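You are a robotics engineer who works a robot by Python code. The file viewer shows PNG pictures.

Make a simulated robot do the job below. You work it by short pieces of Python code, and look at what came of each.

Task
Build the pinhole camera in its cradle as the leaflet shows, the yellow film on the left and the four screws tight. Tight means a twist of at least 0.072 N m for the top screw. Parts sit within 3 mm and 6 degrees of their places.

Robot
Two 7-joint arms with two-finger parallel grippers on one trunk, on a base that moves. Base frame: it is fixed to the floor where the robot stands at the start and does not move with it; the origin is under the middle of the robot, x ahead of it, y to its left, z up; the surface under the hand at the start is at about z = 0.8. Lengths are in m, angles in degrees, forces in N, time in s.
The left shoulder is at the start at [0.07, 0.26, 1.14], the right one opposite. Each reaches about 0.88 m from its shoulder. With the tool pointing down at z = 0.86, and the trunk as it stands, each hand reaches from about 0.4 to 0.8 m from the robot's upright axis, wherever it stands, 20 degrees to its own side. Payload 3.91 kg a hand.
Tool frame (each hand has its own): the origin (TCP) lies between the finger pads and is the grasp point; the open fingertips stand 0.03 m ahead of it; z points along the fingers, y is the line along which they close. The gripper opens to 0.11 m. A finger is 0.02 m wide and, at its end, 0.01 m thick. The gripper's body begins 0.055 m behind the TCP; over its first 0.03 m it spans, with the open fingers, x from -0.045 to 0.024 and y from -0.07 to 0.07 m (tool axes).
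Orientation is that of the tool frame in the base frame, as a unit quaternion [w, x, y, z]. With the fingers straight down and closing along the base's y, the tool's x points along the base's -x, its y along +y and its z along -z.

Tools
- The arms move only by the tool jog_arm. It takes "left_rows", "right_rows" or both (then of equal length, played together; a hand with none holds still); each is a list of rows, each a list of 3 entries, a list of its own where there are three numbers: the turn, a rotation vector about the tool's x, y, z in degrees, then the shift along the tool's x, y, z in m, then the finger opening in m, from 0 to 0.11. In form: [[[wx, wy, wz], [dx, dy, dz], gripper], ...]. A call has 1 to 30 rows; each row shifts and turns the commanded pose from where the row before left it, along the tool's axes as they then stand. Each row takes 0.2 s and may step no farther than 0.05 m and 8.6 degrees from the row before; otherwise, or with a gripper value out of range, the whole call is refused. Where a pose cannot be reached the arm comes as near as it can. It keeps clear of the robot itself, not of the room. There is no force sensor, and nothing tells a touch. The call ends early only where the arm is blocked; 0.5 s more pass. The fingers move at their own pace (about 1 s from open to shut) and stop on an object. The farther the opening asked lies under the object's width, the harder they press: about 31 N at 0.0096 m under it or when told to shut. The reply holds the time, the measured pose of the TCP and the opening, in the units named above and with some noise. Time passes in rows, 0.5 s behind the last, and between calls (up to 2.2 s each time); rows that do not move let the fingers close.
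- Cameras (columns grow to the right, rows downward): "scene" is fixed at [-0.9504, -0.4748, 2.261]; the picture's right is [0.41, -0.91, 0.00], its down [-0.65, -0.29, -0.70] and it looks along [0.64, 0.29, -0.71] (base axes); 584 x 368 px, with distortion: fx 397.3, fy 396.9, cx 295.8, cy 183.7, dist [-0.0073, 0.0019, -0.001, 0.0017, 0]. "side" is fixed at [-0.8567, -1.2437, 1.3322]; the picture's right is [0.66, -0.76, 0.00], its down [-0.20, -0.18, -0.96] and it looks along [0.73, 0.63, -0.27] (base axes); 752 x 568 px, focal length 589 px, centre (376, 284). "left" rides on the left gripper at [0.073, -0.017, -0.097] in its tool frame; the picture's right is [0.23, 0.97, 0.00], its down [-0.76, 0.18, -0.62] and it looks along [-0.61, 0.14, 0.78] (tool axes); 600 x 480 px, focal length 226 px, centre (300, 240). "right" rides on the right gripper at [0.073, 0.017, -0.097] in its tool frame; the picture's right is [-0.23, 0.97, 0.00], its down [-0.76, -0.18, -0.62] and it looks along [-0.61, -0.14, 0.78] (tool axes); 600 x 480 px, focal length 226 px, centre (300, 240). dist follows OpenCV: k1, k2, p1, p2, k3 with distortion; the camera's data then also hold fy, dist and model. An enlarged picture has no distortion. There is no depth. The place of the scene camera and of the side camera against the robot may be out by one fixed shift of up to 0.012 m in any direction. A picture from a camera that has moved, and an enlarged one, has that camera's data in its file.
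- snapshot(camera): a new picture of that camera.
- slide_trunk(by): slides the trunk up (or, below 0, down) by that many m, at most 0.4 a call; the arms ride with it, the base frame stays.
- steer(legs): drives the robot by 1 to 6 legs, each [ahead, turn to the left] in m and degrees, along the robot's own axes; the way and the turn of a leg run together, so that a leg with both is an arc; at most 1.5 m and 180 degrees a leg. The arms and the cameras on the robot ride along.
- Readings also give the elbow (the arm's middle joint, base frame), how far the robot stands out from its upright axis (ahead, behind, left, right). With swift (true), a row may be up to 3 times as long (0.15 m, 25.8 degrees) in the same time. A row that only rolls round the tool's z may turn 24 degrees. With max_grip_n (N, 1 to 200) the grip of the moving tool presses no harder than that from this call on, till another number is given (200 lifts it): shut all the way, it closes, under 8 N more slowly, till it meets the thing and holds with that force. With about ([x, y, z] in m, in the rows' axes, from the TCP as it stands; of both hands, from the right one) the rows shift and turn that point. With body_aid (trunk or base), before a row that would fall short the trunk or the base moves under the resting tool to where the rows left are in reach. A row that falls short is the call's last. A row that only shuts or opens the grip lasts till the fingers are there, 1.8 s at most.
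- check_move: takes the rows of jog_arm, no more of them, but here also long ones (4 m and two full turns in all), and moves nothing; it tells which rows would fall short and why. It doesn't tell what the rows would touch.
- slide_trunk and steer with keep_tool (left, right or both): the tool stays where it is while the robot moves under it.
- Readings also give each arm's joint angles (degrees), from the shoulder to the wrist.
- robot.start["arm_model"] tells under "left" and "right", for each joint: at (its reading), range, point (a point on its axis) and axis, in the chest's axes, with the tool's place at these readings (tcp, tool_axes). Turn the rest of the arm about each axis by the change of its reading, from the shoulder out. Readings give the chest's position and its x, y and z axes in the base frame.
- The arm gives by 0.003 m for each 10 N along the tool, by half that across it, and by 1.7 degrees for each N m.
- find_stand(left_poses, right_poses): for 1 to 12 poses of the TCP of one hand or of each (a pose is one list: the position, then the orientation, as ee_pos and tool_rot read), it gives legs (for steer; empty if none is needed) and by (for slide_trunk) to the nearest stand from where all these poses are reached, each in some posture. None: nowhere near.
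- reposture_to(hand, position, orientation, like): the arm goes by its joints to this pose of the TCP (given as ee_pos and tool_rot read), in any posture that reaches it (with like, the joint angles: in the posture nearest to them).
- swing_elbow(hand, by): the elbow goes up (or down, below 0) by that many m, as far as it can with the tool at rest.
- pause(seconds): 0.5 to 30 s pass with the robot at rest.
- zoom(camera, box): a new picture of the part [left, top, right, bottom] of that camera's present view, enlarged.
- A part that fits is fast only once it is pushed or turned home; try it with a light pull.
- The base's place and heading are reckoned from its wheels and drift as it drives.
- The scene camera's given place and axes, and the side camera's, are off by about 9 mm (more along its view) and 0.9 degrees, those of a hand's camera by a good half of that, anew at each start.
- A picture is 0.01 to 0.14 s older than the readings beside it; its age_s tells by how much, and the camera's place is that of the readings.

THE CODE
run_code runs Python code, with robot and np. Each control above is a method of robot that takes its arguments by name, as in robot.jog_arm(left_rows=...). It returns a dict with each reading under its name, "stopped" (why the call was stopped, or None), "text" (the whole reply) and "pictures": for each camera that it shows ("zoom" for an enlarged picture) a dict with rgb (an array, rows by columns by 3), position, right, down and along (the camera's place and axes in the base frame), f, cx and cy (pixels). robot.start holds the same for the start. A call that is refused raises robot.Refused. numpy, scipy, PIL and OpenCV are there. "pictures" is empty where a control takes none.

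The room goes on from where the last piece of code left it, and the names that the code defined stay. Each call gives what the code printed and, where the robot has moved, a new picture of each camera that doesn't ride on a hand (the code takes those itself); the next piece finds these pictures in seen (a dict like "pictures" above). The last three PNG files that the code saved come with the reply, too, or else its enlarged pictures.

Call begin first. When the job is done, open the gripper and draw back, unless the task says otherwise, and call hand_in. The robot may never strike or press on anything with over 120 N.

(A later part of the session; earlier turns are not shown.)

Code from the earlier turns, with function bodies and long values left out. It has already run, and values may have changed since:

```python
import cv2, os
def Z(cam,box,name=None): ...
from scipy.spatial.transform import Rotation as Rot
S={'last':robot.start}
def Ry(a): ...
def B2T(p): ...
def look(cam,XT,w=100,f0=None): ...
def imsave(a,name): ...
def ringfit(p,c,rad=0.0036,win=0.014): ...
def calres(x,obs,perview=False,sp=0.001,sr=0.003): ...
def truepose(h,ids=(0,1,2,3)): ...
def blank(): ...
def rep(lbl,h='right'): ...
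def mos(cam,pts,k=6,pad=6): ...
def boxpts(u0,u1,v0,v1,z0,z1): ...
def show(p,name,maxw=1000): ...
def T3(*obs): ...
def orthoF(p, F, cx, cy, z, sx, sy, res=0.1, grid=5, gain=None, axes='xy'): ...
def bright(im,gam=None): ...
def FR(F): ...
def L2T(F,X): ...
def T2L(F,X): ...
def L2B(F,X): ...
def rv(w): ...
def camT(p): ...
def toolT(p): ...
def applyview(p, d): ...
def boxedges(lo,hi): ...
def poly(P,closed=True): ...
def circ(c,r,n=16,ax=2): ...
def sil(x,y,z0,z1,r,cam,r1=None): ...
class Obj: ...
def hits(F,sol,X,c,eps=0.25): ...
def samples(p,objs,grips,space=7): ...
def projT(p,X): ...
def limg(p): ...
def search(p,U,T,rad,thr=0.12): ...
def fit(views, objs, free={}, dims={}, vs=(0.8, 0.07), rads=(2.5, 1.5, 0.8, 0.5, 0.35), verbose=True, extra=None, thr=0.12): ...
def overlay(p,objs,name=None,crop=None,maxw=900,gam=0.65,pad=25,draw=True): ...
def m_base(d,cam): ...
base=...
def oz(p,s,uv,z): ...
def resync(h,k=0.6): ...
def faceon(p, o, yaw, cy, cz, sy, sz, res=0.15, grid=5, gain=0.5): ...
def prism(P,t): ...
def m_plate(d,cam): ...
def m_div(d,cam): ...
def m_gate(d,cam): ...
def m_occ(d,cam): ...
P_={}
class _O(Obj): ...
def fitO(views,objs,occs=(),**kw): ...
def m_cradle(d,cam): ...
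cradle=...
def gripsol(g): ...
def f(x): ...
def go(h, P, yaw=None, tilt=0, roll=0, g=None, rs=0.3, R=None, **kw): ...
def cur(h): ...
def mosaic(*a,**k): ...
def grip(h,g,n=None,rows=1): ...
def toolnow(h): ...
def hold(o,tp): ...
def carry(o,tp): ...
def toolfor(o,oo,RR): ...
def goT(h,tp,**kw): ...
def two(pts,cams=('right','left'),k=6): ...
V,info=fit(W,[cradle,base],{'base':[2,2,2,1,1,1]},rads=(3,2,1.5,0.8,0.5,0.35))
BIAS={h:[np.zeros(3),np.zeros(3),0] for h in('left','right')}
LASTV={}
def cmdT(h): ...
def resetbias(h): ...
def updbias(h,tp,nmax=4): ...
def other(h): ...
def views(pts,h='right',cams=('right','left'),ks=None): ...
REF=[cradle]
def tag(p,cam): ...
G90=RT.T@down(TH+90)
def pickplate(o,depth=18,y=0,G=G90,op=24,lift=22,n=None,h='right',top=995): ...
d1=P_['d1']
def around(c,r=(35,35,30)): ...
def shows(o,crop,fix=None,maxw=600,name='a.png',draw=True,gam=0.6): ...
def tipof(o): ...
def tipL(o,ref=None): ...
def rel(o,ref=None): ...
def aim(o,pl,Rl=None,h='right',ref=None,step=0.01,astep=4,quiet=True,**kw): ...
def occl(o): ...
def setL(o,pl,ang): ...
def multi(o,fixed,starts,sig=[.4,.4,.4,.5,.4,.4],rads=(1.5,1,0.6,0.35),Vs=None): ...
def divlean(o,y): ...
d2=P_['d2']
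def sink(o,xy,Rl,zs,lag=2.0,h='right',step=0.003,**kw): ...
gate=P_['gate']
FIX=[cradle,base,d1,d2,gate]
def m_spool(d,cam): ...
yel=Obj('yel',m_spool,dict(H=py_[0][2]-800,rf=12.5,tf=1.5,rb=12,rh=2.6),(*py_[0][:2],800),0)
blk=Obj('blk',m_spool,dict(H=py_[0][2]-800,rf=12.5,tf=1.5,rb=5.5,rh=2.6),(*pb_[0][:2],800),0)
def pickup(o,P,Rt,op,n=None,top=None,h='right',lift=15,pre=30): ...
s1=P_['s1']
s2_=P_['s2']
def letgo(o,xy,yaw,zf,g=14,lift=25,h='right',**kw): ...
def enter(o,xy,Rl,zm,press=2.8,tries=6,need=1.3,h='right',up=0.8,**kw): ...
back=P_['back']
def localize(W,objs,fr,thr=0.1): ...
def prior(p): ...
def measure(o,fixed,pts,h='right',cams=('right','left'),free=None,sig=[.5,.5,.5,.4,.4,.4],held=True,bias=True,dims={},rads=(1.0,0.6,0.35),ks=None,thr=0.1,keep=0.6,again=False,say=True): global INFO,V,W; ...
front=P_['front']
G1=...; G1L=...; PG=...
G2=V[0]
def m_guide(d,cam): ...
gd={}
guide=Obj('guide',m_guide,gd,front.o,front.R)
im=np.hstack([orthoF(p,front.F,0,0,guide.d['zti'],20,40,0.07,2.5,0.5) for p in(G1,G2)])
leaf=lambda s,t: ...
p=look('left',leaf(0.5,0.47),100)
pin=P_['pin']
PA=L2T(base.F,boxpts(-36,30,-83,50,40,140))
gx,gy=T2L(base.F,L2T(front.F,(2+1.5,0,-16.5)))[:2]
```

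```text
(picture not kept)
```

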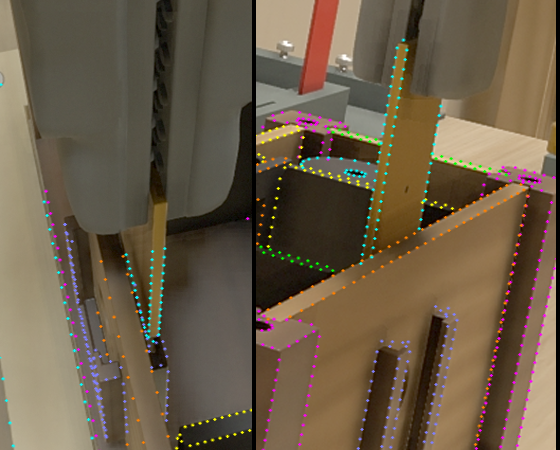

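```python
aim(pin,(gx-0.3,gy,69.5),Ry(1.0)); measure(pin,FIX,PA,keep=0.5)
ok=enter(pin,(gx-0.4,gy),Ry(0.8),67.1,press=3.2,need=2.0,keep=0.5)
print(ok,tipL(pin))
if ok and abs(tipL(pin)[0]-gx)<1.3: ok=sink(pin,(gx-0.2,gy),0,(58,44),step=0.004,keep=0.5)
shows(pin,L2T(base.F,boxpts(-36,-15,-20,20,45,100)),maxw=450)
```

```text
pin @[-23.93 0.81 69.6 ] [ 0.1 0.9 -0.1] | 29/39 53/58 loc 377/519 502/604 slip [-0. 0. -0.] [ 0. -0. -0.] dev [0.6 0.2 0.1]
pin @[-24.51 0.26 64.82] [-0.2 0.5 -0.1] | 22/23 43/48 loc 389/518 512/601 slip [ 0. -0. 0.] [ 0. -0. -0.1] dev [-0.1 0.2 0.9]
True [-24.5103   0.26    64.8165]
pin @[-24.28 -0.09 58.61] [-0.2 -0.1 -0.2] | 18/19 36/38 loc 405/527 503/602 slip [ 0. 0.1 -0. ] [ 0. -0. -0.1] dev [ 0.1 -0.2 0.6]
pin @[-23.71 0.41 44. ] [-0.2 -0.1 -0.2] | 9/11 14/16 loc 459/570 511/598 slip [-0. -0.1 0. ] [ 0. -0. 0.] dev [0.7 0.4 0. ]
at 463 s; pictures: scene, side, z.png, a.png
```

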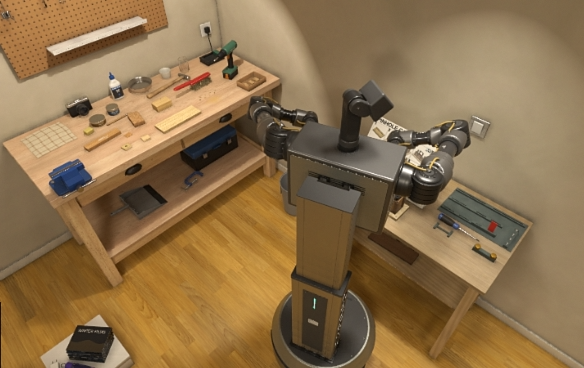

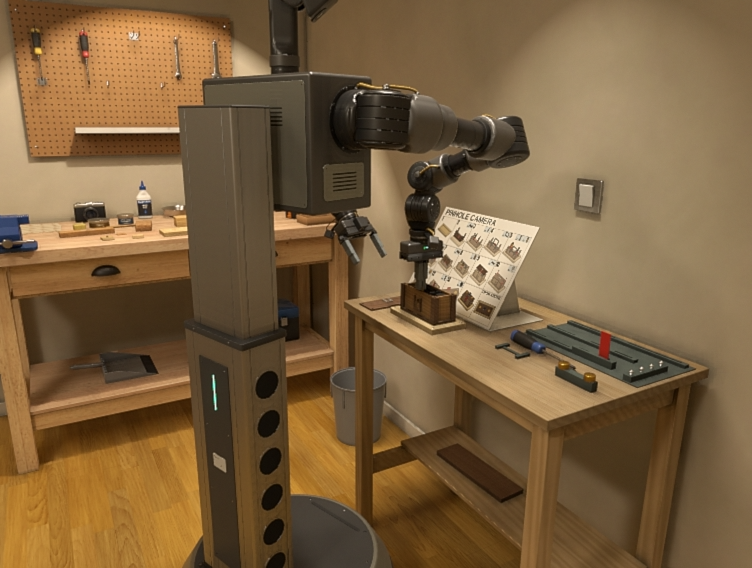

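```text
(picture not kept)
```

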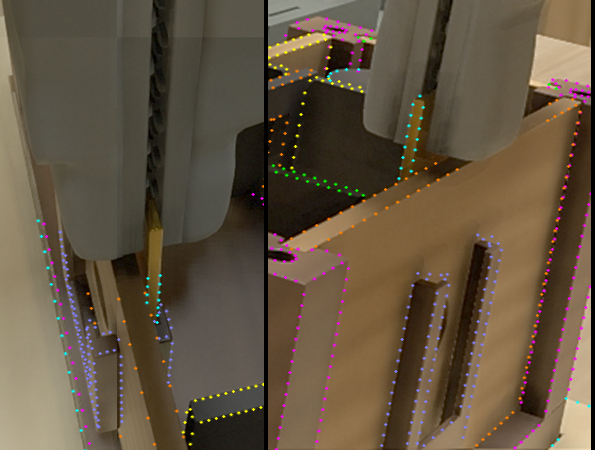

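```python
grip('right',12); S['last']=robot.pause(seconds=0.5)
go('right',cur('right')+[0,0,30],step=0.012,rs=0,quiet=True)
go('right',L2T(base.F,(-15,0,150)),181.6,g=110,quiet=True)
setL(pin,(gx,gy,29),(0,0,0))
PG=L2T(base.F,boxpts(-38,36,-83,83,25,84))
measure(pin,FIX,PG,held=False,ks={'right':6},sig=[.5,.5,2,.4,.4,.4],rads=(3,2,1,.6,.35))
multi(pin,FIX,[((gx,gy,z),(0,0,0)) for z in (26,28,30,32)],sig=[.3,.3,1,.3,.3,.3])
overlay(V[0],[],'a.png',crop=PG,maxw=1000,gam=0.5);
```

```text
right opening 12.2
pin @[-24.16 0.5 28.56] [ 0.1 -0. 0.1] | 74/74 0/6 loc 641/805 610/700
pin @[-24.21   0.5   28.46] [ 0. -0.  0.] [(73, 73), (4, 4)]
at 469 s; pictures: scene, side, z.png, a.png
```

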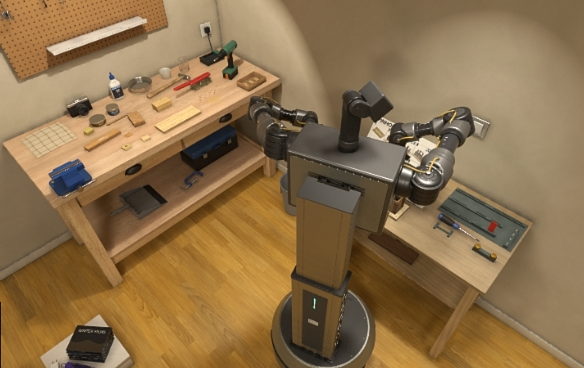

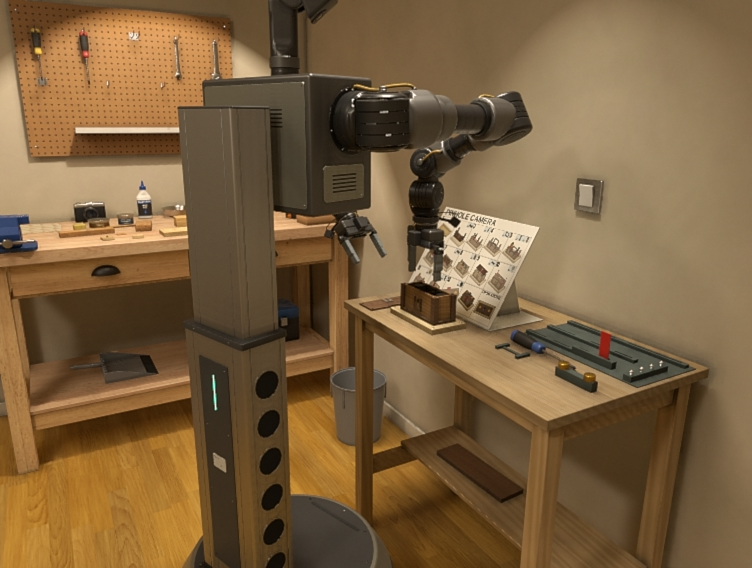

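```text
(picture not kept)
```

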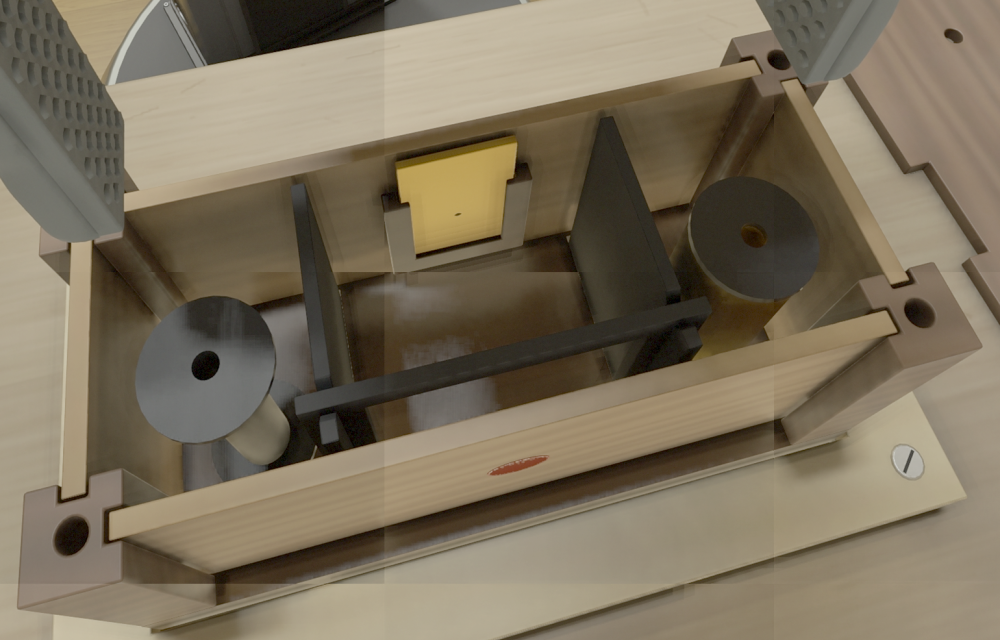

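```python
pin.inbase=True; FIX.append(pin)
for o in(d1,d2,gate,yel,blk,s1,s2_,back,front):
    _,I=fit(V,[occl(x) for x in FIX if x is not o]+[o],{o.name:[.5,.5,.8,.7,.7,.3 if o not in(yel,blk) else 0]},vs=(.05,.01),rads=(1.5,1,.6,.35),verbose=False,thr=0.08)
    print(rel(o),'top z %.1f'%T2L(base.F,o.o)[2],list(I['q'].values()))
imsave(faceon(V[0],L2T(pin.F,(1,0,0)),1.6,0,-22,40,56,0.12,5,0.8),'b.png')
# lid survey
go('right',(490,-120,975),181.6,quiet=True)
go('left',(400,130,1010),-68,30)
go('right',(500,-20,960),90,quiet=True)
LB=boxpts(0.39,0.60,-0.03,0.09,0.80,0.815)
L1=prior(mos('right',LB)); print(show(L1,'a.png',1100))
```

```text
d1 @[ 0.02 33.5   5.52] [-0.  -0.2 90. ] top z 83.0 [(136, 150), (46, 51)]
d2 @[ -0.11 -33.02   5.5 ] [ 0.1  0.  89.8] top z 83.0 [(137, 147), (43, 53)]
gate @[17.09  0.29  5.47] [ 0.   0.1 -0.2] top z 83.0 [(165, 180), (57, 60)]
yel @[ 6.41 53.7  16.52] [-0.1 -0.1 -0. ] top z 16.5 [(106, 136), (35, 38)]
blk @[  5.88 -53.7   16.52] [-0.1  0.  -0.1] top z 16.5 [(154, 182), (28, 31)]
s1 @[-0.46 74.57 15.95] [ 0.   0.3 90. ] top z 83.6 [(83, 86), (70, 72)]
s2 @[ -0.04 -75.35  15.82] [-0.1  0.2 90. ] top z 83.4 [(87, 88), (36, 37)]
back @[28.05  0.15 15.93] [ 0. -0. -0.] top z 83.5 [(132, 145), (69, 70)]
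front @[-27.63   0.38  15.87] [ 0.  -0.  -0.1] top z 83.5 [(68, 97), (112, 118)]
l T [ 401.9  130.5 1009.9] err [ 1.9  0.5 -0.1] rot [ 0.13 -0.04  0.11] g 110.1 J [81, 48, -98, 117, -52, 0, 66]
0.6111111111111112
at 474 s; pictures: scene, side, b.png, z.png, a.png
```

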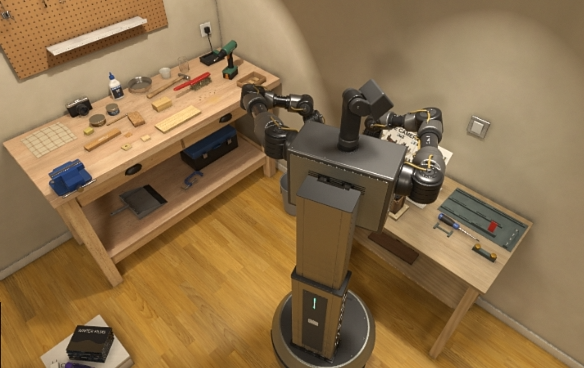

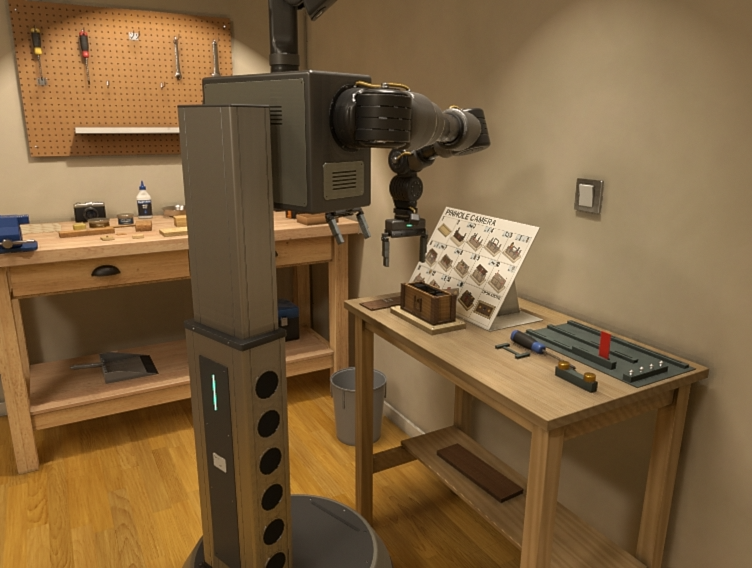

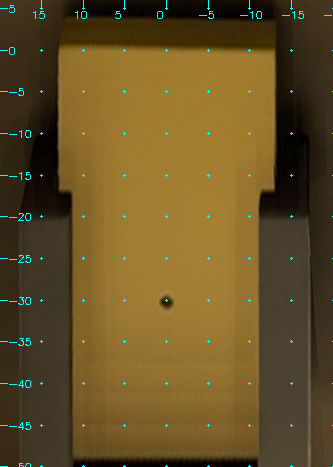

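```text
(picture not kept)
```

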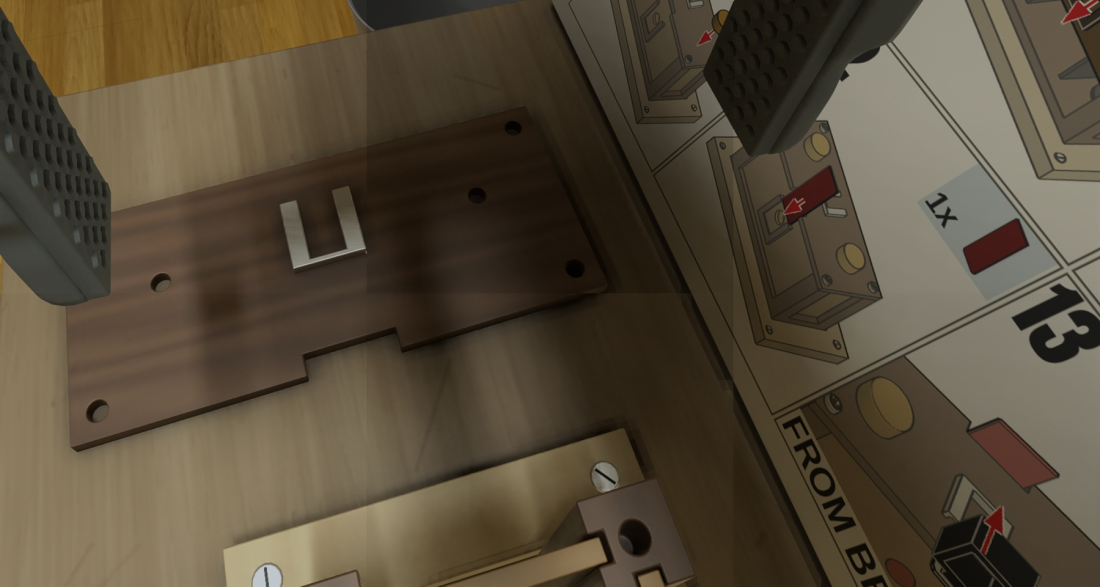

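```python
go('right',(495,20,950),180,quiet=True)
L2=prior(mos('right',boxpts(0.39,0.60,-0.09,0.09,0.80,0.815)))
sL=0.6111
hA=[oz(L1,sL,uv,805.5) for uv in [(97,411),(575,269),(513,128),(161,283),(477,195)]]; print(hA)
def m_lid(d,cam):
    hx,hy,t,nw,nd=[d[k] for k in('hx','hy','t','nw','nd')]
    P=[(hx,hy),(-hx,hy),(-hx,nw),(-hx+nd,nw),(-hx+nd,-nw),(-hx,-nw),(-hx,-hy),(hx,-hy)]
    E=poly([(x,y,t) for x,y in P])+[((x,y,0),(x,y,t)) for x,y in P]
    if d.get('bot',1): E+=poly([(x,y,0) for x,y in P])
    for sy in(1,-1):
        if d.get('kh',1): E+=circ((6,sy*53.5,t),d['rk'],12)
        if d.get('sh',1):
            for sx in(1,-1): E+=circ((sx*28,sy*75,t),d['rs'],12)
    x0,x1,xi,a,b,hs=[d[k] for k in('x0','x1','xi','a','b','hs')]
    if d.get('shoe',1): E+=poly([(x,y,t+hs) for x,y in[(x0,a),(x1,a),(x1,b),(xi,b),(xi,-b),(x1,-b),(x1,-a),(x0,-a)]])
    return E,[((-hx+nd,-hy,0),(hx,hy,t)),((-hx,nw,0),(hx,hy,t)),((-hx,-hy,0),(hx,-nw,t)),((x0,b,t),(x1,a,t+hs)),((x0,-a,t),(x1,-b,t+hs)),((x0,-a,t),(xi,a,t+hs))]
yl=np.degrees(np.arctan2(*(hA[1]-hA[0])[[1,0]]))+90; cl=(hA[0]+hA[2])/2; print(yl,cl)
lid=Obj('lid',m_lid,dict(hx=36,hy=83,t=5,nw=15.5,nd=8,rk=2.7,rs=2.7,x0=-6,x1=17,xi=-3,a=12,b=6.5,hs=4),(cl[0],cl[1],800),yl)
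LV,I=localize([L1,L2],[cradle,base]+[occl(x) for x in FIX[2:]],{})
imsave(np.hstack([orthoF(p,lid.F,4,0,9,44,44,0.1,5,0.6) for p in LV]),'a.png')
```

```text
[array([405.3,  -6.1, 805.5]), array([555. ,   2.7, 805.5]), array([551.7,  58.8, 805.5]), array([424.9,  28.9, 805.5]), array([531.6,  35.6, 805.5])]
93.36421702559122 [478.5   26.35 805.5 ]
at 477 s; pictures: scene, side, z.png, a.png
```

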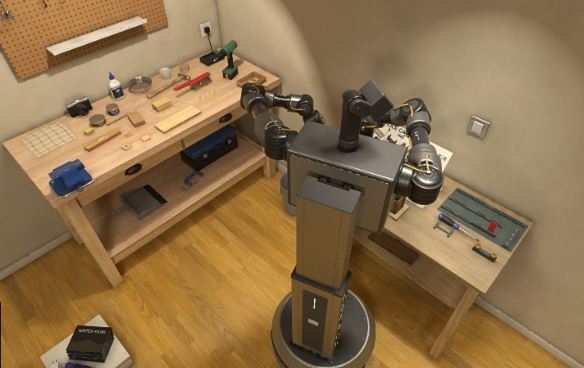

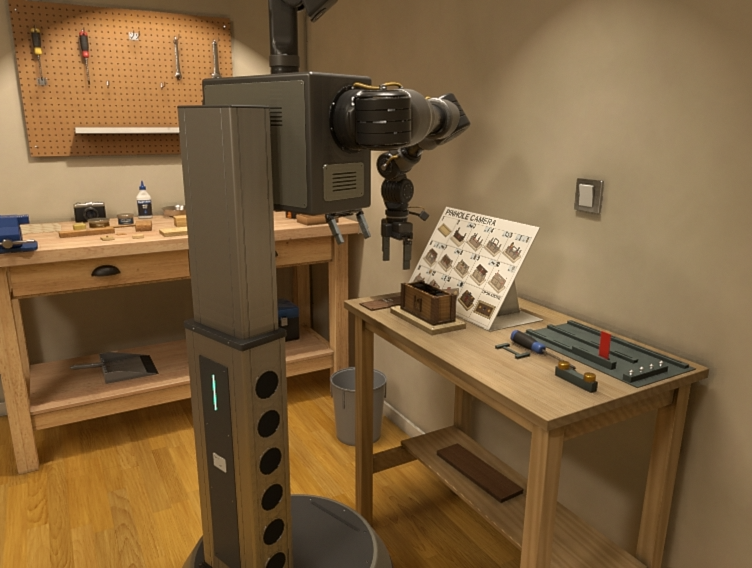

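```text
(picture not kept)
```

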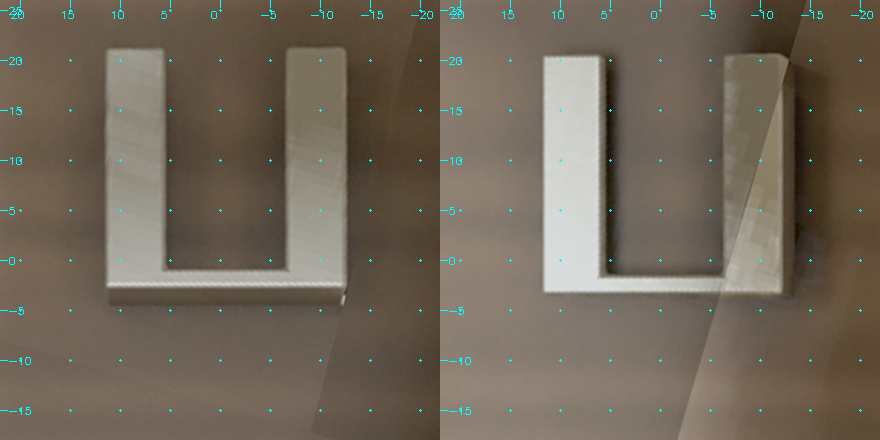

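```python
lid.d.update(x0=-3,x1=20.7,xi=-1.4,a=12,b=6,hs=4.5)
LV,I=fit(LV,[cradle,lid],{'lid':[1,1,0.02,0,0,0.5]},{('lid',k):0.7 for k in lid.d if k not in('hx','hy')},vs=(0.2,0.02),rads=(2,1.5,1,0.6,0.35))
go('right',(490,60,950),268,quiet=True)
L3=prior(mos('right',boxpts(0.39,0.60,-0.09,0.09,0.80,0.815)))
(L3,),I=localize([L3],[cradle,lid,base]+[occl(x) for x in FIX[2:]],{}); print(I['q'])
SH=L2T(lid.F,boxpts(-5,24,-14,14,0,10))
imsave(np.hstack([overlay(L3,[lid],crop=SH,maxw=500,draw=d_) for d_ in(True,False)]),'a.png')
```

```text
inl 0:cradle 56/93 0:lid 440/466 1:cradle 84/131 1:lid 494/553
 view 0 [ 0.06 -0.   -0.13 -0.   -0.   -0.  ]
 view 1 [-0.05  0.28 -0.08  0.01  0.    0.  ]
  lid o=[479.1   27.02 800.  ] ang=[ 0.    0.   93.38] sd [0.07 0.04 0.02 0.   0.   0.02]
  lid.t=5.54(0.09), lid.nw=14.74(0.10), lid.nd=6.58(0.04), lid.rk=3.11(0.07), lid.rs=3.10(0.05), lid.x0=-3.67(0.08), lid.x1=20.11(0.14), lid.xi=-2.12(0.11), lid.a=11.95(0.06), lid.b=6.00(0.05), lid.hs=4.21(0.16)
{(0, 'cradle'): (106, 132), (0, 'lid'): (392, 442), (0, 'base'): (88, 109)}
at 480 s; pictures: scene, side, z.png, a.png
```

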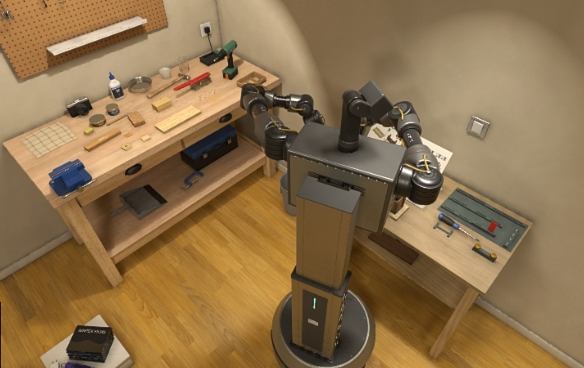

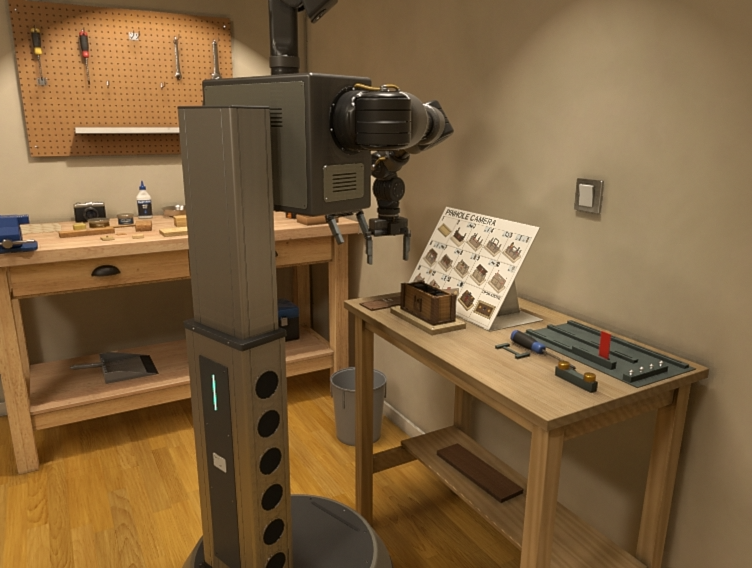

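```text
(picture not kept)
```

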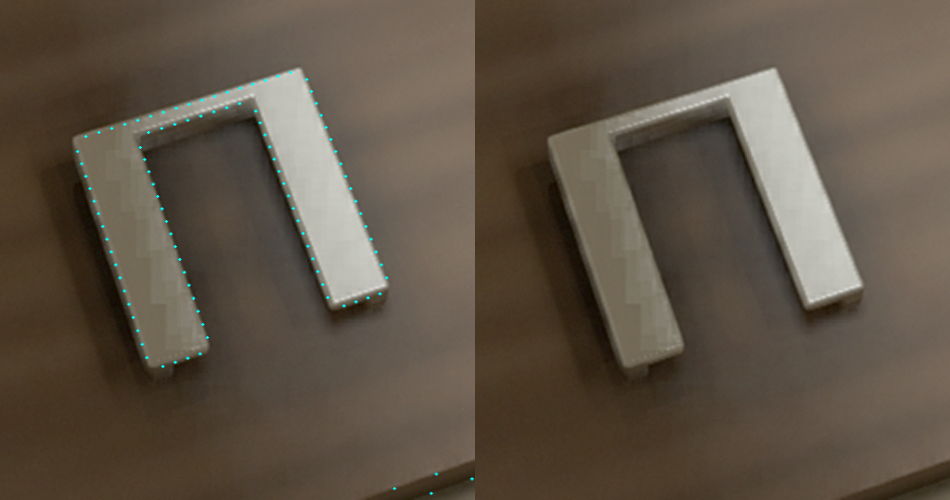

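```python
Rt=lid.R@G90; Pl=L2T(lid.F,(3.3,0,31))
goT('right',(Pl+[0,0,110],Rt),g=84,quiet=True)
goT('right',(Pl+[0,0,30],Rt),quiet=True,step=0.03,rs=0.4)
def where(h,objs,pts,k=4):
    p=prior(mos(h,np.array(pts)/1000,k)); (p,),I=localize([p],objs,{}); tp=toolT(p); LASTV[h]=p
    q=np.sum(list(I['q'].values()),0); print(' true',tp[0].round(1),'true-cmd',(tp[0]-cmdT(h)[0]).round(1),'true-read',(tp[0]-toolnow(h)[0]).round(1),'%d/%d'%tuple(q)); return p
resetbias('right'); LP=L2T(lid.F,boxpts(-36,36,-83,30,0,6))
for dz in (8,4):
    goT('right',(Pl+[0,0,dz]-BIAS['right'][0],Rt),quiet=True,step=0.01,rs=0); p=where('right',[lid],LP); updbias('right',toolT(p))
goT('right',(Pl+[0,0,-0.3]-BIAS['right'][0],Rt),quiet=True,step=0.002,rs=0); p=where('right',[lid],LP); print(Pl)
pl=look('left',L2T(lid.F,(40,0,3))/1000,100); imsave(bright(pl['rgb']),'a.png')
```

```text
true [479.6  30.9 839.2] true-cmd [0.7 0.6 0.2] true-read [ 0.9 -1.1  0.2] 270/345
 true [480.4  30.1 834.5] true-cmd [ 2.2  0.4 -0.3] true-read [ 0.8  0.1 -0.4] 285/345
 true [478.2  30.  829.8] true-cmd [ 0.7  0.2 -0.9] true-read [ 1.4 -1.4 -0.3] 284/351
[478.9092  30.315  831.0029]
at 486 s; pictures: scene, side, z.png, a.png
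```

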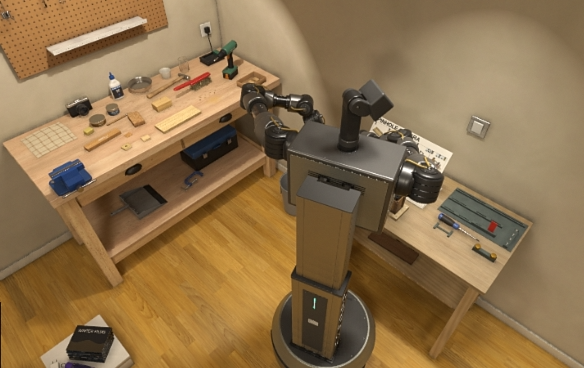

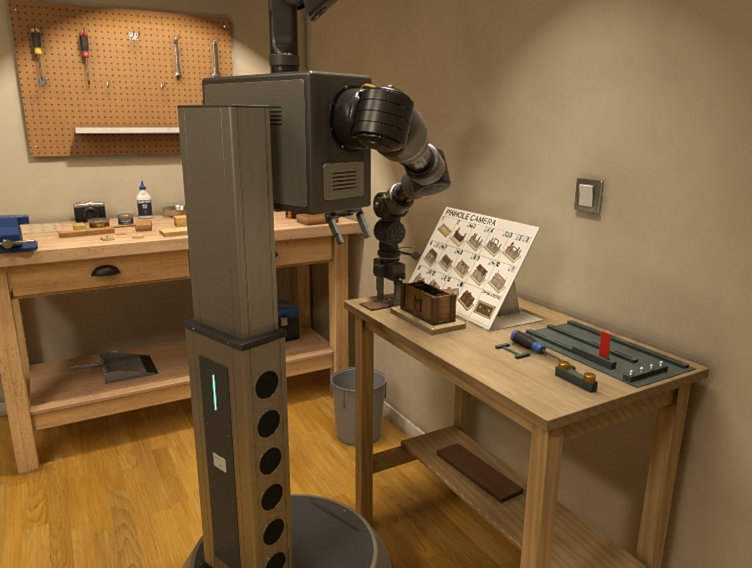

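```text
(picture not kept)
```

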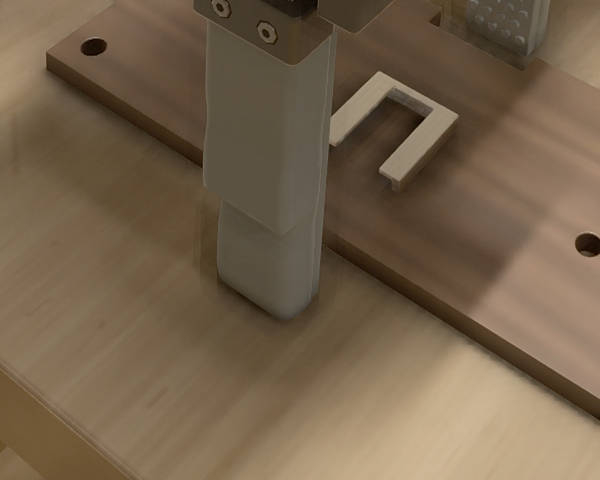

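```python
hold(lid,toolT(p))
grip('right',0,rows=3)
go('right',cur('right')+[0,0,15],step=0.005,rs=0)
lidfix=[cradle]
W=views(L2T(lid.F,boxpts(-36,36,-83,83,0,25)),cams=('right',)); carry(lid,toolT(W[0]))
Vq,I=fit(W,[lid],{'lid':[1,1,1,1,1,1]},vs=(0.001,0.001)); old=lid.rel; hold(lid,toolT(Vq[0])); print(lid.rel[0],old[0])
Z('side',[345,250,445,325],'a.png');
```

```text
right opening 64.5
r T [477.4  29.5 844.7] err [-0.1 -0.3 -1. ] rot [-0.09 -0.14  0.06] g 64.5 J [73, -15, -115, 57, -64, -4, 3]
 inl 0:lid 212/285
 view 0 [ 0.  0.  0. -0. -0. -0.]
  lid o=[477.99  26.48 814.77] ang=[ 0.01 -0.03 93.46] sd [0.02 0.05 0.09 0.29 0.16 0.05]
[ 0.4816  3.3434 29.9642] [ 0.7195  3.1035 29.8379]
at 488 s; pictures: scene, side, z.png, a.png
```

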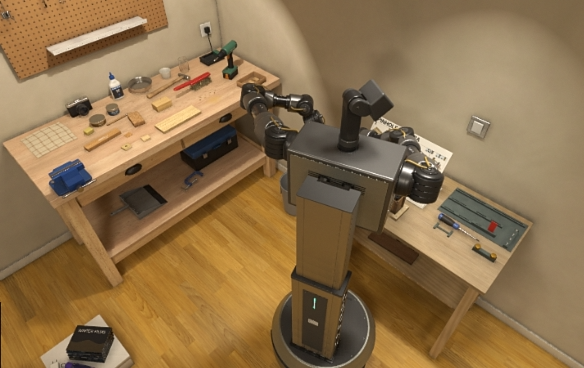

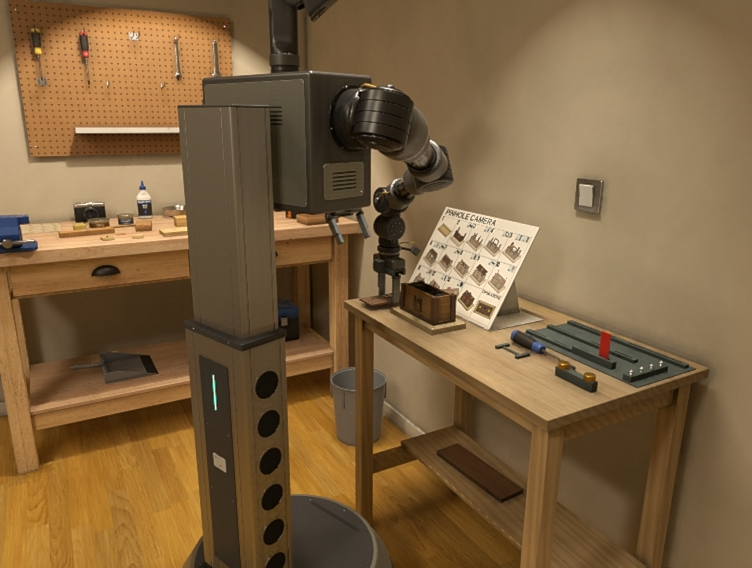

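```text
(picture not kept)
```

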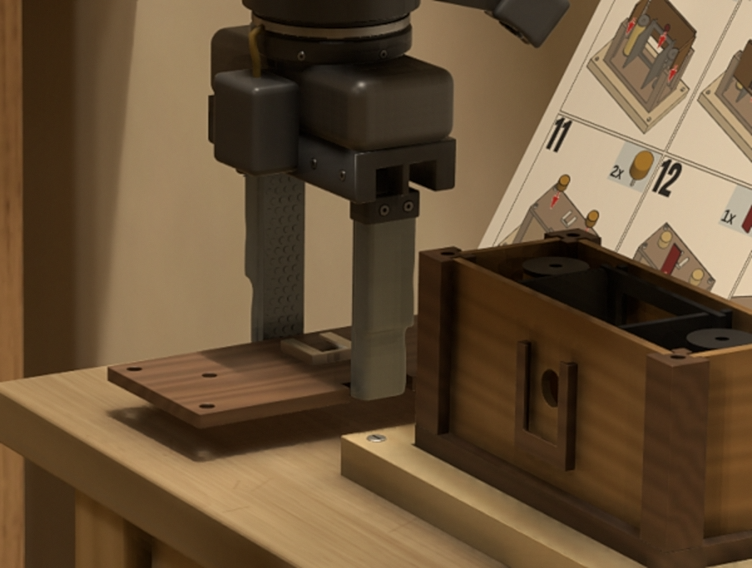

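```python
go('right',cur('right')+[0,0,105],step=0.02,quiet=True)
resetbias('right')
aim(lid,(0,0,108),0,step=0.025,astep=7); resync('right',.5)
go('left',(420,60,980),-68,38)
aim(lid,(0,0,92),0)
PA=L2T(base.F,boxpts(-50,40,-100,100,8,105))
for o in(s1,s2_,front,back): o.ref=True
measure(lid,FIX,PA,sig=[1,1,1,.5,.5,.5],rads=(1.5,1,0.6,0.35))
aim(lid,(0,0,87),0); measure(lid,FIX,PA)
shows(lid,L2T(base.F,boxpts(-36,36,-83,83,70,100)),maxw=600)
```

```text
l T [422.7  57.4 979.2] err [ 2.7 -2.6 -0.8] rot [-0.18  0.13  0.04] g 110.1 J [72, 42, -97, 114, -42, -5, 64]
lid @[ 2.03 -1.56 92.06] [-0.3 -0.3 0.2] | 230/287 212/305 loc 56/86 683/863 slip [0. 0. 0.1] [-0.2 -0.2 0. ] dev [ 1.8 -1.3 0. ]
lid @[ 0.6 0.94 87.28] [ 0.1 0.2 -0.2] | 225/286 244/305 loc 95/103 596/733 slip [-0. -0. -0.2] [ 0.1 0. -0. ] dev [0.8 0.6 0.5]
at 496 s; pictures: scene, side, z.png, a.png
```

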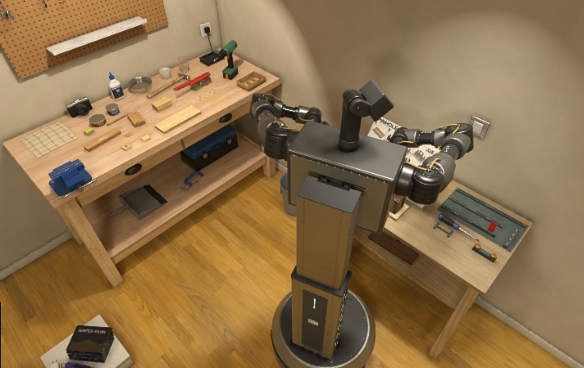

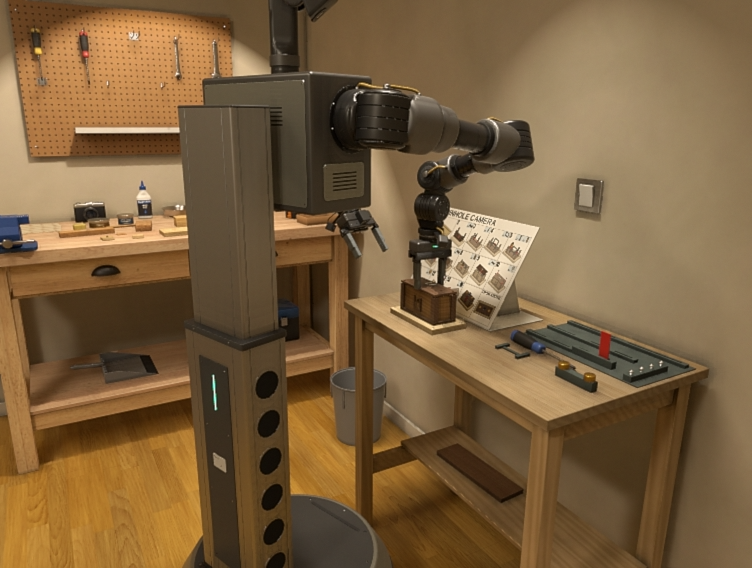

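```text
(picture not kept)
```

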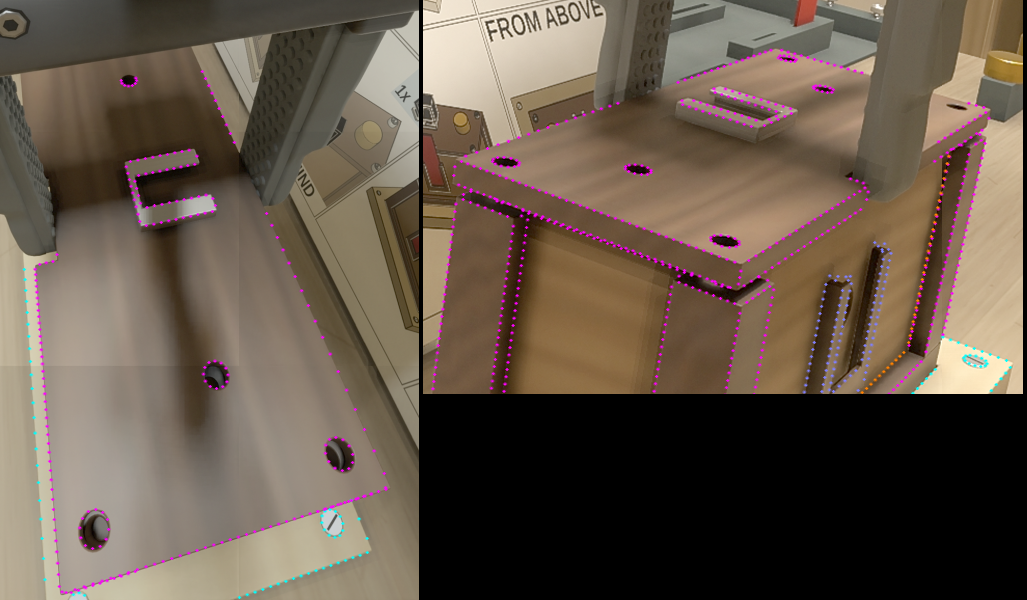

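```python
def joint(o,fixed,sig=[.5,.5,.5,.3,.3,.3],h='right',say=True,held=True):
    global V
    att=[(x,(x.o-base.o)@base.R,base.R.T@x.R) for x in fixed if getattr(x,'inbase',False)]
    V,I=fit(V,[occl(x) if getattr(x,'inbase',False) else x for x in fixed]+[o],{o.name:sig,'base':[.2,.2,.02,.01,.01,.1]},vs=(0.6,0.05),rads=(0.7,0.5,0.35),verbose=False,thr=0.1)
    for x,a,b in att: x.o=base.o+base.R@a; x.R=base.R@b
    if say: print('  J',rel(o))
    return I
def relang(o,ref=None): return Rot.from_matrix((ref or REF[0]).R.T@o.R).as_euler('xyz',degrees=True)
off=np.zeros(3); good=False
for i in range(14):
    aim(lid,(off[0],off[1],84.6+0.5*(i%2)),off[2]); measure(lid,FIX,PA,bias=False,say=False); joint(lid,FIX)
    t=tipL(lid); yw=relang(lid)[2]; r_=np.radians(abs(yw))
    if abs(t[0])+r_*75<0.55 and abs(t[1])+r_*28<0.45 and t[2]<85.5: good=True; break
    off=off-0.35*np.array([t[0],t[1],yw])
print(good,off)
if good:
    grip('right',78); go('right',cur('right')+[0,0,30],step=0.008,rs=0,quiet=True)
    measure(lid,FIX,PA,held=False); joint(lid,FIX)
```

```text
J lid @[ 0.23  0.45 84.94] [-0.   0.2 -0.3]
  J lid @[-0.14 -0.2  84.68] [-0.  -0.   0.2]
True [-0.0798 -0.159   0.1193]
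right opening 78.3
lid @[-0.07 -0.17 84.64] [-0. -0. 0.2] | 338/407 269/348 loc 75/85 586/690
  J lid @[-0.09 -0.19 84.6 ] [-0.  -0.   0.2]
at 499 s; pictures: scene, side, z.png
```

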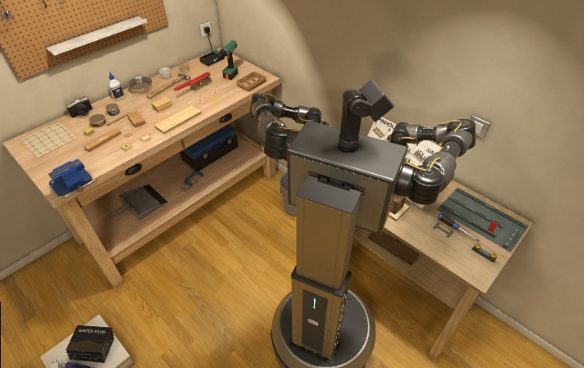

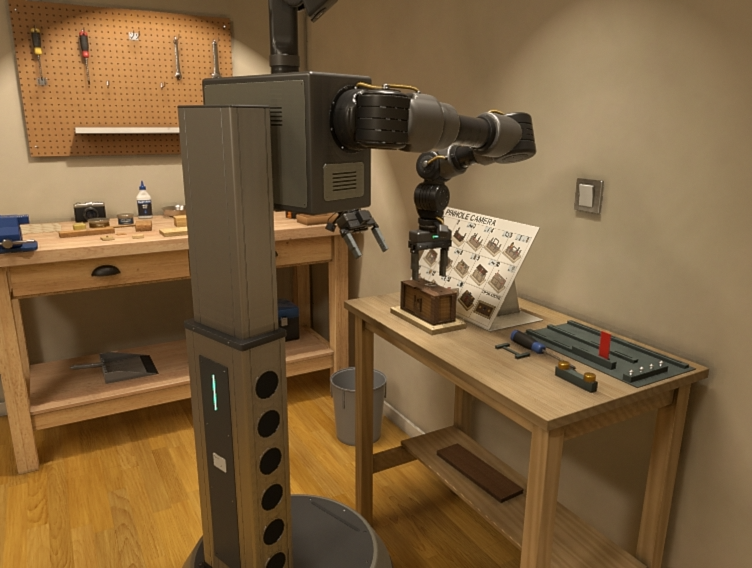

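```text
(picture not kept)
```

```python
lid.d['t']=6.0; lid.o[2]-=0.48; lid.inbase=True; lid.ref=True
for o in(d1,d2,gate,yel,blk,pin): FIX.remove(o)
FIX.append(lid)
go('right',(510,-220,985),quiet=True)
go('right',(600,-450,975),92,quiet=True,g=60)
go('right',(700,-670,940),92,quiet=True)
SCB=boxpts(0.66,0.785,-0.695,-0.67,0.80,0.83)
K1=prior(mos('right',SCB+boxpts(0.68,0.69,-0.61,-0.585,0.82,0.88)))
go('right',(690,-690,890),30,25)
K2=prior(mos('right',SCB))
go('right',(715,-690,930),92,quiet=True); go('right',(700,-690,905),180)
K3=prior(mos('right',SCB))
imsave(np.hstack([overlay(K2,[],crop=np.array(boxpts(665,715,-690,-676,812,826)),maxw=600,gam=.8)]),'a.png'); overlay(K1,[],'b.png',crop=np.array(SCB)*1000,maxw=900,gam=.8);
```

```text
r T [ 690.4 -688.6  891.5] err [0.4 1.4 1.5] rot [-0.11 -0.34  0.02] g 59.8 J [62, 81, -108, 75, -20, 11, 82]
r T [ 699.3 -689.1  905. ] err [-0.7  0.9  0. ] rot [ 0.02 -0.11 -0.06] g 59.8 J [84, 66, -126, 60, -52, 17, -68]
at 511 s; pictures: scene, side, z.png, a.png, b.png
```

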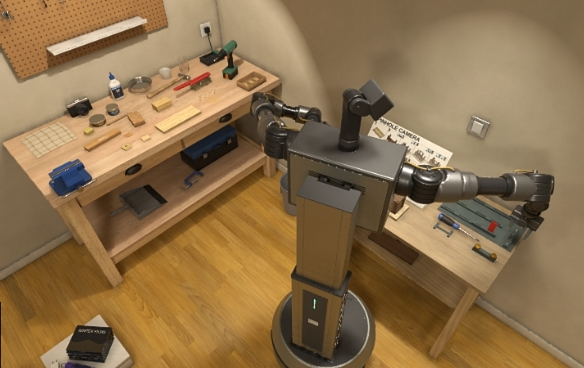

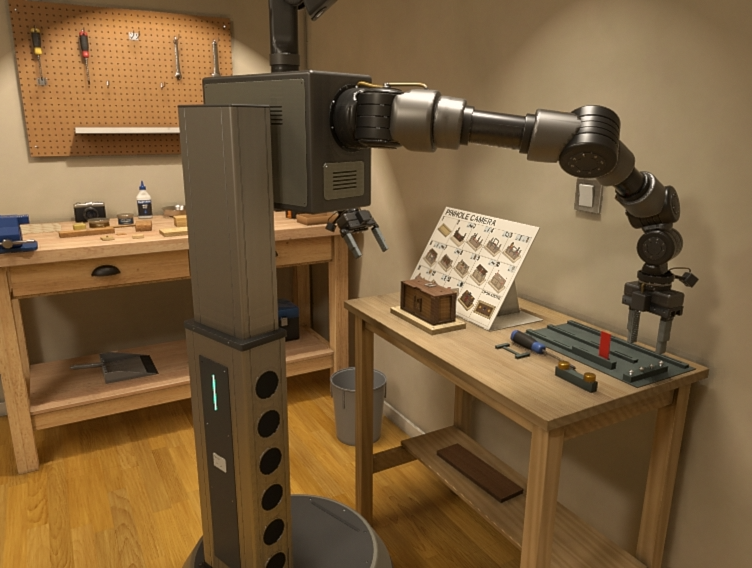

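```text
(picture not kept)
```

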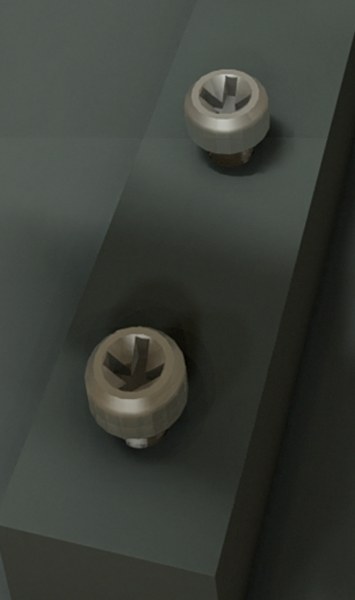

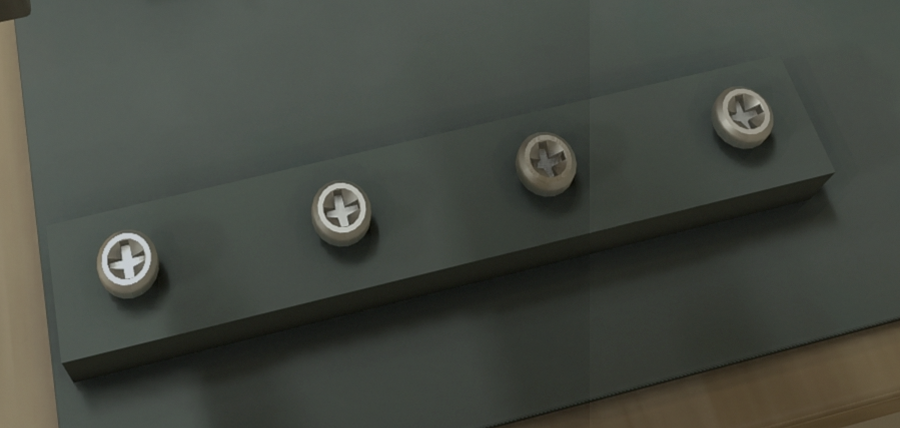

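```python
def m_screw(d,cam):
    rh,hh,ch,rs,L=d['rh'],d['hh'],d['ch'],d['rs'],d['L']
    E=circ((0,0,0),d['rt'],16)+circ((0,0,0),d['rr'],16)+circ((0,0,-hh),rh-d['cb'],16)+sil(0,0,-hh+0.3,-ch,rh,cam)+sil(0,0,-hh-L+0.8,-hh,rs,cam)+circ((0,0,-hh-L),rs-0.3,12)
    if abs(cam[2])>1.2*np.hypot(cam[0],cam[1]): E+=[e for e in circ((0,0,-ch),rh,16) if (e[0]+e[1])[:2]@cam[:2]<0]
    return E,[(0,0,-hh,-ch,rh-0.1),(0,0,-hh,0,d['rt']),(0,0,-hh-L,-hh,rs)]
m_screw.viewdep=True
def m_box(d,cam): 
    lo=(-d['hx'],-d['hy'],0);hi=(d['hx'],d['hy'],d['h']); return boxedges(np.array(lo,float),np.array(hi,float)),[(lo,hi)]
imsave(np.hstack([orthoF(p,(np.array([722,-682,0]),1.6),0,0,822.7,130,34,0.14,5,0.7) for p in(K1,K2,K3)]),'a.png')
```

```text
at 511 s; pictures: a.png
```

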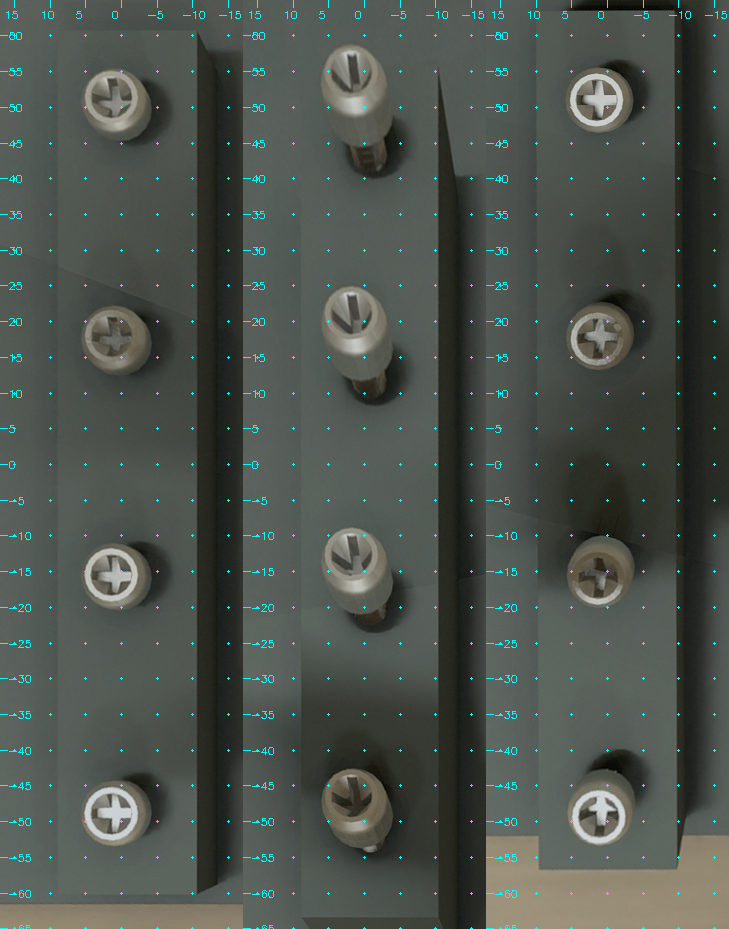

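```python
FS=(np.array([722,-682,0.]),1.6)
sd=dict(rh=4.5,hh=4.6,ch=1.0,cb=0.3,rs=2.4,L=12,rt=3.6,rr=2.75)
SCR=[Obj('sc%d'%i,m_screw,sd,L2T(FS,(x,1.2,823.5)),1.6) for i,x in enumerate((-49,-15.7,17.6,51))]
for o in SCR: o.d=SCR[0].d
sblk=Obj('sblk',m_box,dict(hx=60,hy=10,h=12),L2T(FS,(1,0.8,802)),1.6)
KV,I=fit([K1,K2,K3],SCR+[sblk],dict({o.name:[.7,.7,.7,.01,.01,0] for o in SCR},sblk=[1,1,.3,0,0,.3]),dict([(('sblk',k),1.5) for k in sblk.d]),rads=(2,1.3,.8,.5,.35))
KV,I=fit(KV,SCR+[sblk],dict({o.name:[.3,.3,.3,.01,.01,0] for o in SCR},sblk=[1,1,.3,0,0,.3]),dict([(('sblk',k),.5) for k in sblk.d]+[(('sc0',k),.3) for k in('rh','hh','ch','rs','rt','rr')]),vs=(.3,.03),rads=(.7,.5,.35,.25))
overlay(KV[1],SCR+[sblk],'b.png',crop=np.array(boxpts(665,715,-690,-676,812,826)),maxw=450,gam=.8)
go('right',(690,-680,960),150,quiet=True,g=110)
DB=boxpts(0.53,0.64,-0.70,-0.36,0.80,0.84)
go('right',(590,-640,960),92,quiet=True); D1=prior(mos('right',DB,4))
go('right',(590,-520,975),180,quiet=True); D2=prior(mos('right',DB,4))
go('right',(585,-440,965),265,quiet=True); D3=prior(mos('right',DB,4))
print(show(D2,'a.png',1300))
```

```text
inl 0:sc0 36/50 0:sc1 37/50 0:sc2 35/50 0:sc3 36/51 0:sblk 120/163 1:sc0 29/52 1:sc1 24/44 1:sc2 23/44 1:sc3 23/45 1:sblk 171/211 2:sc0 40/50 2:sc1 37/50 2:sc2 33/50 2:sc3 46/59 2:sblk 92/170
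 view 0 [-0.    0.1  -0.23  0.   -0.01  0.04]
 view 1 [-0.31 -0.15 -0.43 -0.   -0.01  0.02]
 view 2 [-0.01 -0.08  0.04 -0.    0.01 -0.06]
  sc0 o=[ 673.28 -682.32  823.74] ang=[ 0.  -0.   1.6] sd [0.3  0.28 0.33 0.01 0.01 0.  ]
  sc1 o=[ 706.41 -681.41  823.9 ] ang=[0.  0.  1.6] sd [0.29 0.28 0.31 0.01 0.01 0.  ]
  sc2 o=[ 739.58 -680.18  823.34] ang=[0.  0.  1.6] sd [0.3  0.28 0.32 0.01 0.01 0.  ]
  sc3 o=[ 772.93 -679.2   823.18] ang=[ 0.  -0.   1.6] sd [0.32 0.28 0.35 0.01 0.01 0.  ]
  sblk o=[ 722.6  -680.93  802.06] ang=[0.   0.   1.65] sd [0.84 0.28 0.27 0.   0.   0.05]
  sblk.hx=60.82(0.87), sblk.hy=10.06(0.03), sblk.h=13.98(0.12)
 inl 0:sc0 47/50 0:sc1 46/50 0:sc2 46/50 0:sc3 42/51 0:sblk 121/163 1:sc0 29/52 1:sc1 24/44 1:sc2 23/46 1:sc3 21/43 1:sblk 170/212 2:sc0 47/50 2:sc1 39/50 2:sc2 42/50 2:sc3 50/59 2:sblk 111/170
 view 0 [ 0.02  0.   -0.09  0.   -0.    0.01]
 view 1 [-0.19  0.04 -0.16 -0.    0.    0.  ]
 view 2 [ 0.06  0.02  0.03 -0.   -0.   -0.01]
  sc0 o=[ 673.21 -682.29  823.73] ang=[-0.  -0.   1.6] sd [0.13 0.13 0.16 0.01 0.01 0.  ]
  sc1 o=[ 706.43 -681.33  823.82] ang=[-0.  -0.   1.6] sd [0.13 0.13 0.17 0.01 0.01 0.  ]
  sc2 o=[ 739.69 -680.28  823.45] ang=[-0.   0.   1.6] sd [0.13 0.12 0.17 0.01 0.01 0.  ]
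  sc3 o=[ 773.01 -679.27  823.28] ang=[0.  0.  1.6] sd [0.14 0.13 0.2  0.01 0.01 0.  ]
  sblk o=[ 722.33 -680.97  802.16] ang=[0.   0.   1.65] sd [0.34 0.12 0.18 0.   0.   0.04]
  sblk.hx=60.88(0.33), sblk.hy=10.05(0.03), sblk.h=13.98(0.11), sc0.rh=4.57(0.04), sc0.hh=4.73(0.16), sc0.ch=1.10(0.20), sc0.rs=2.40(0.29), sc0.rt=3.70(0.03), sc0.rr=2.87(0.03)
0.7222222222222222
at 520 s; pictures: scene, side, b.png, z.png, a.png
```

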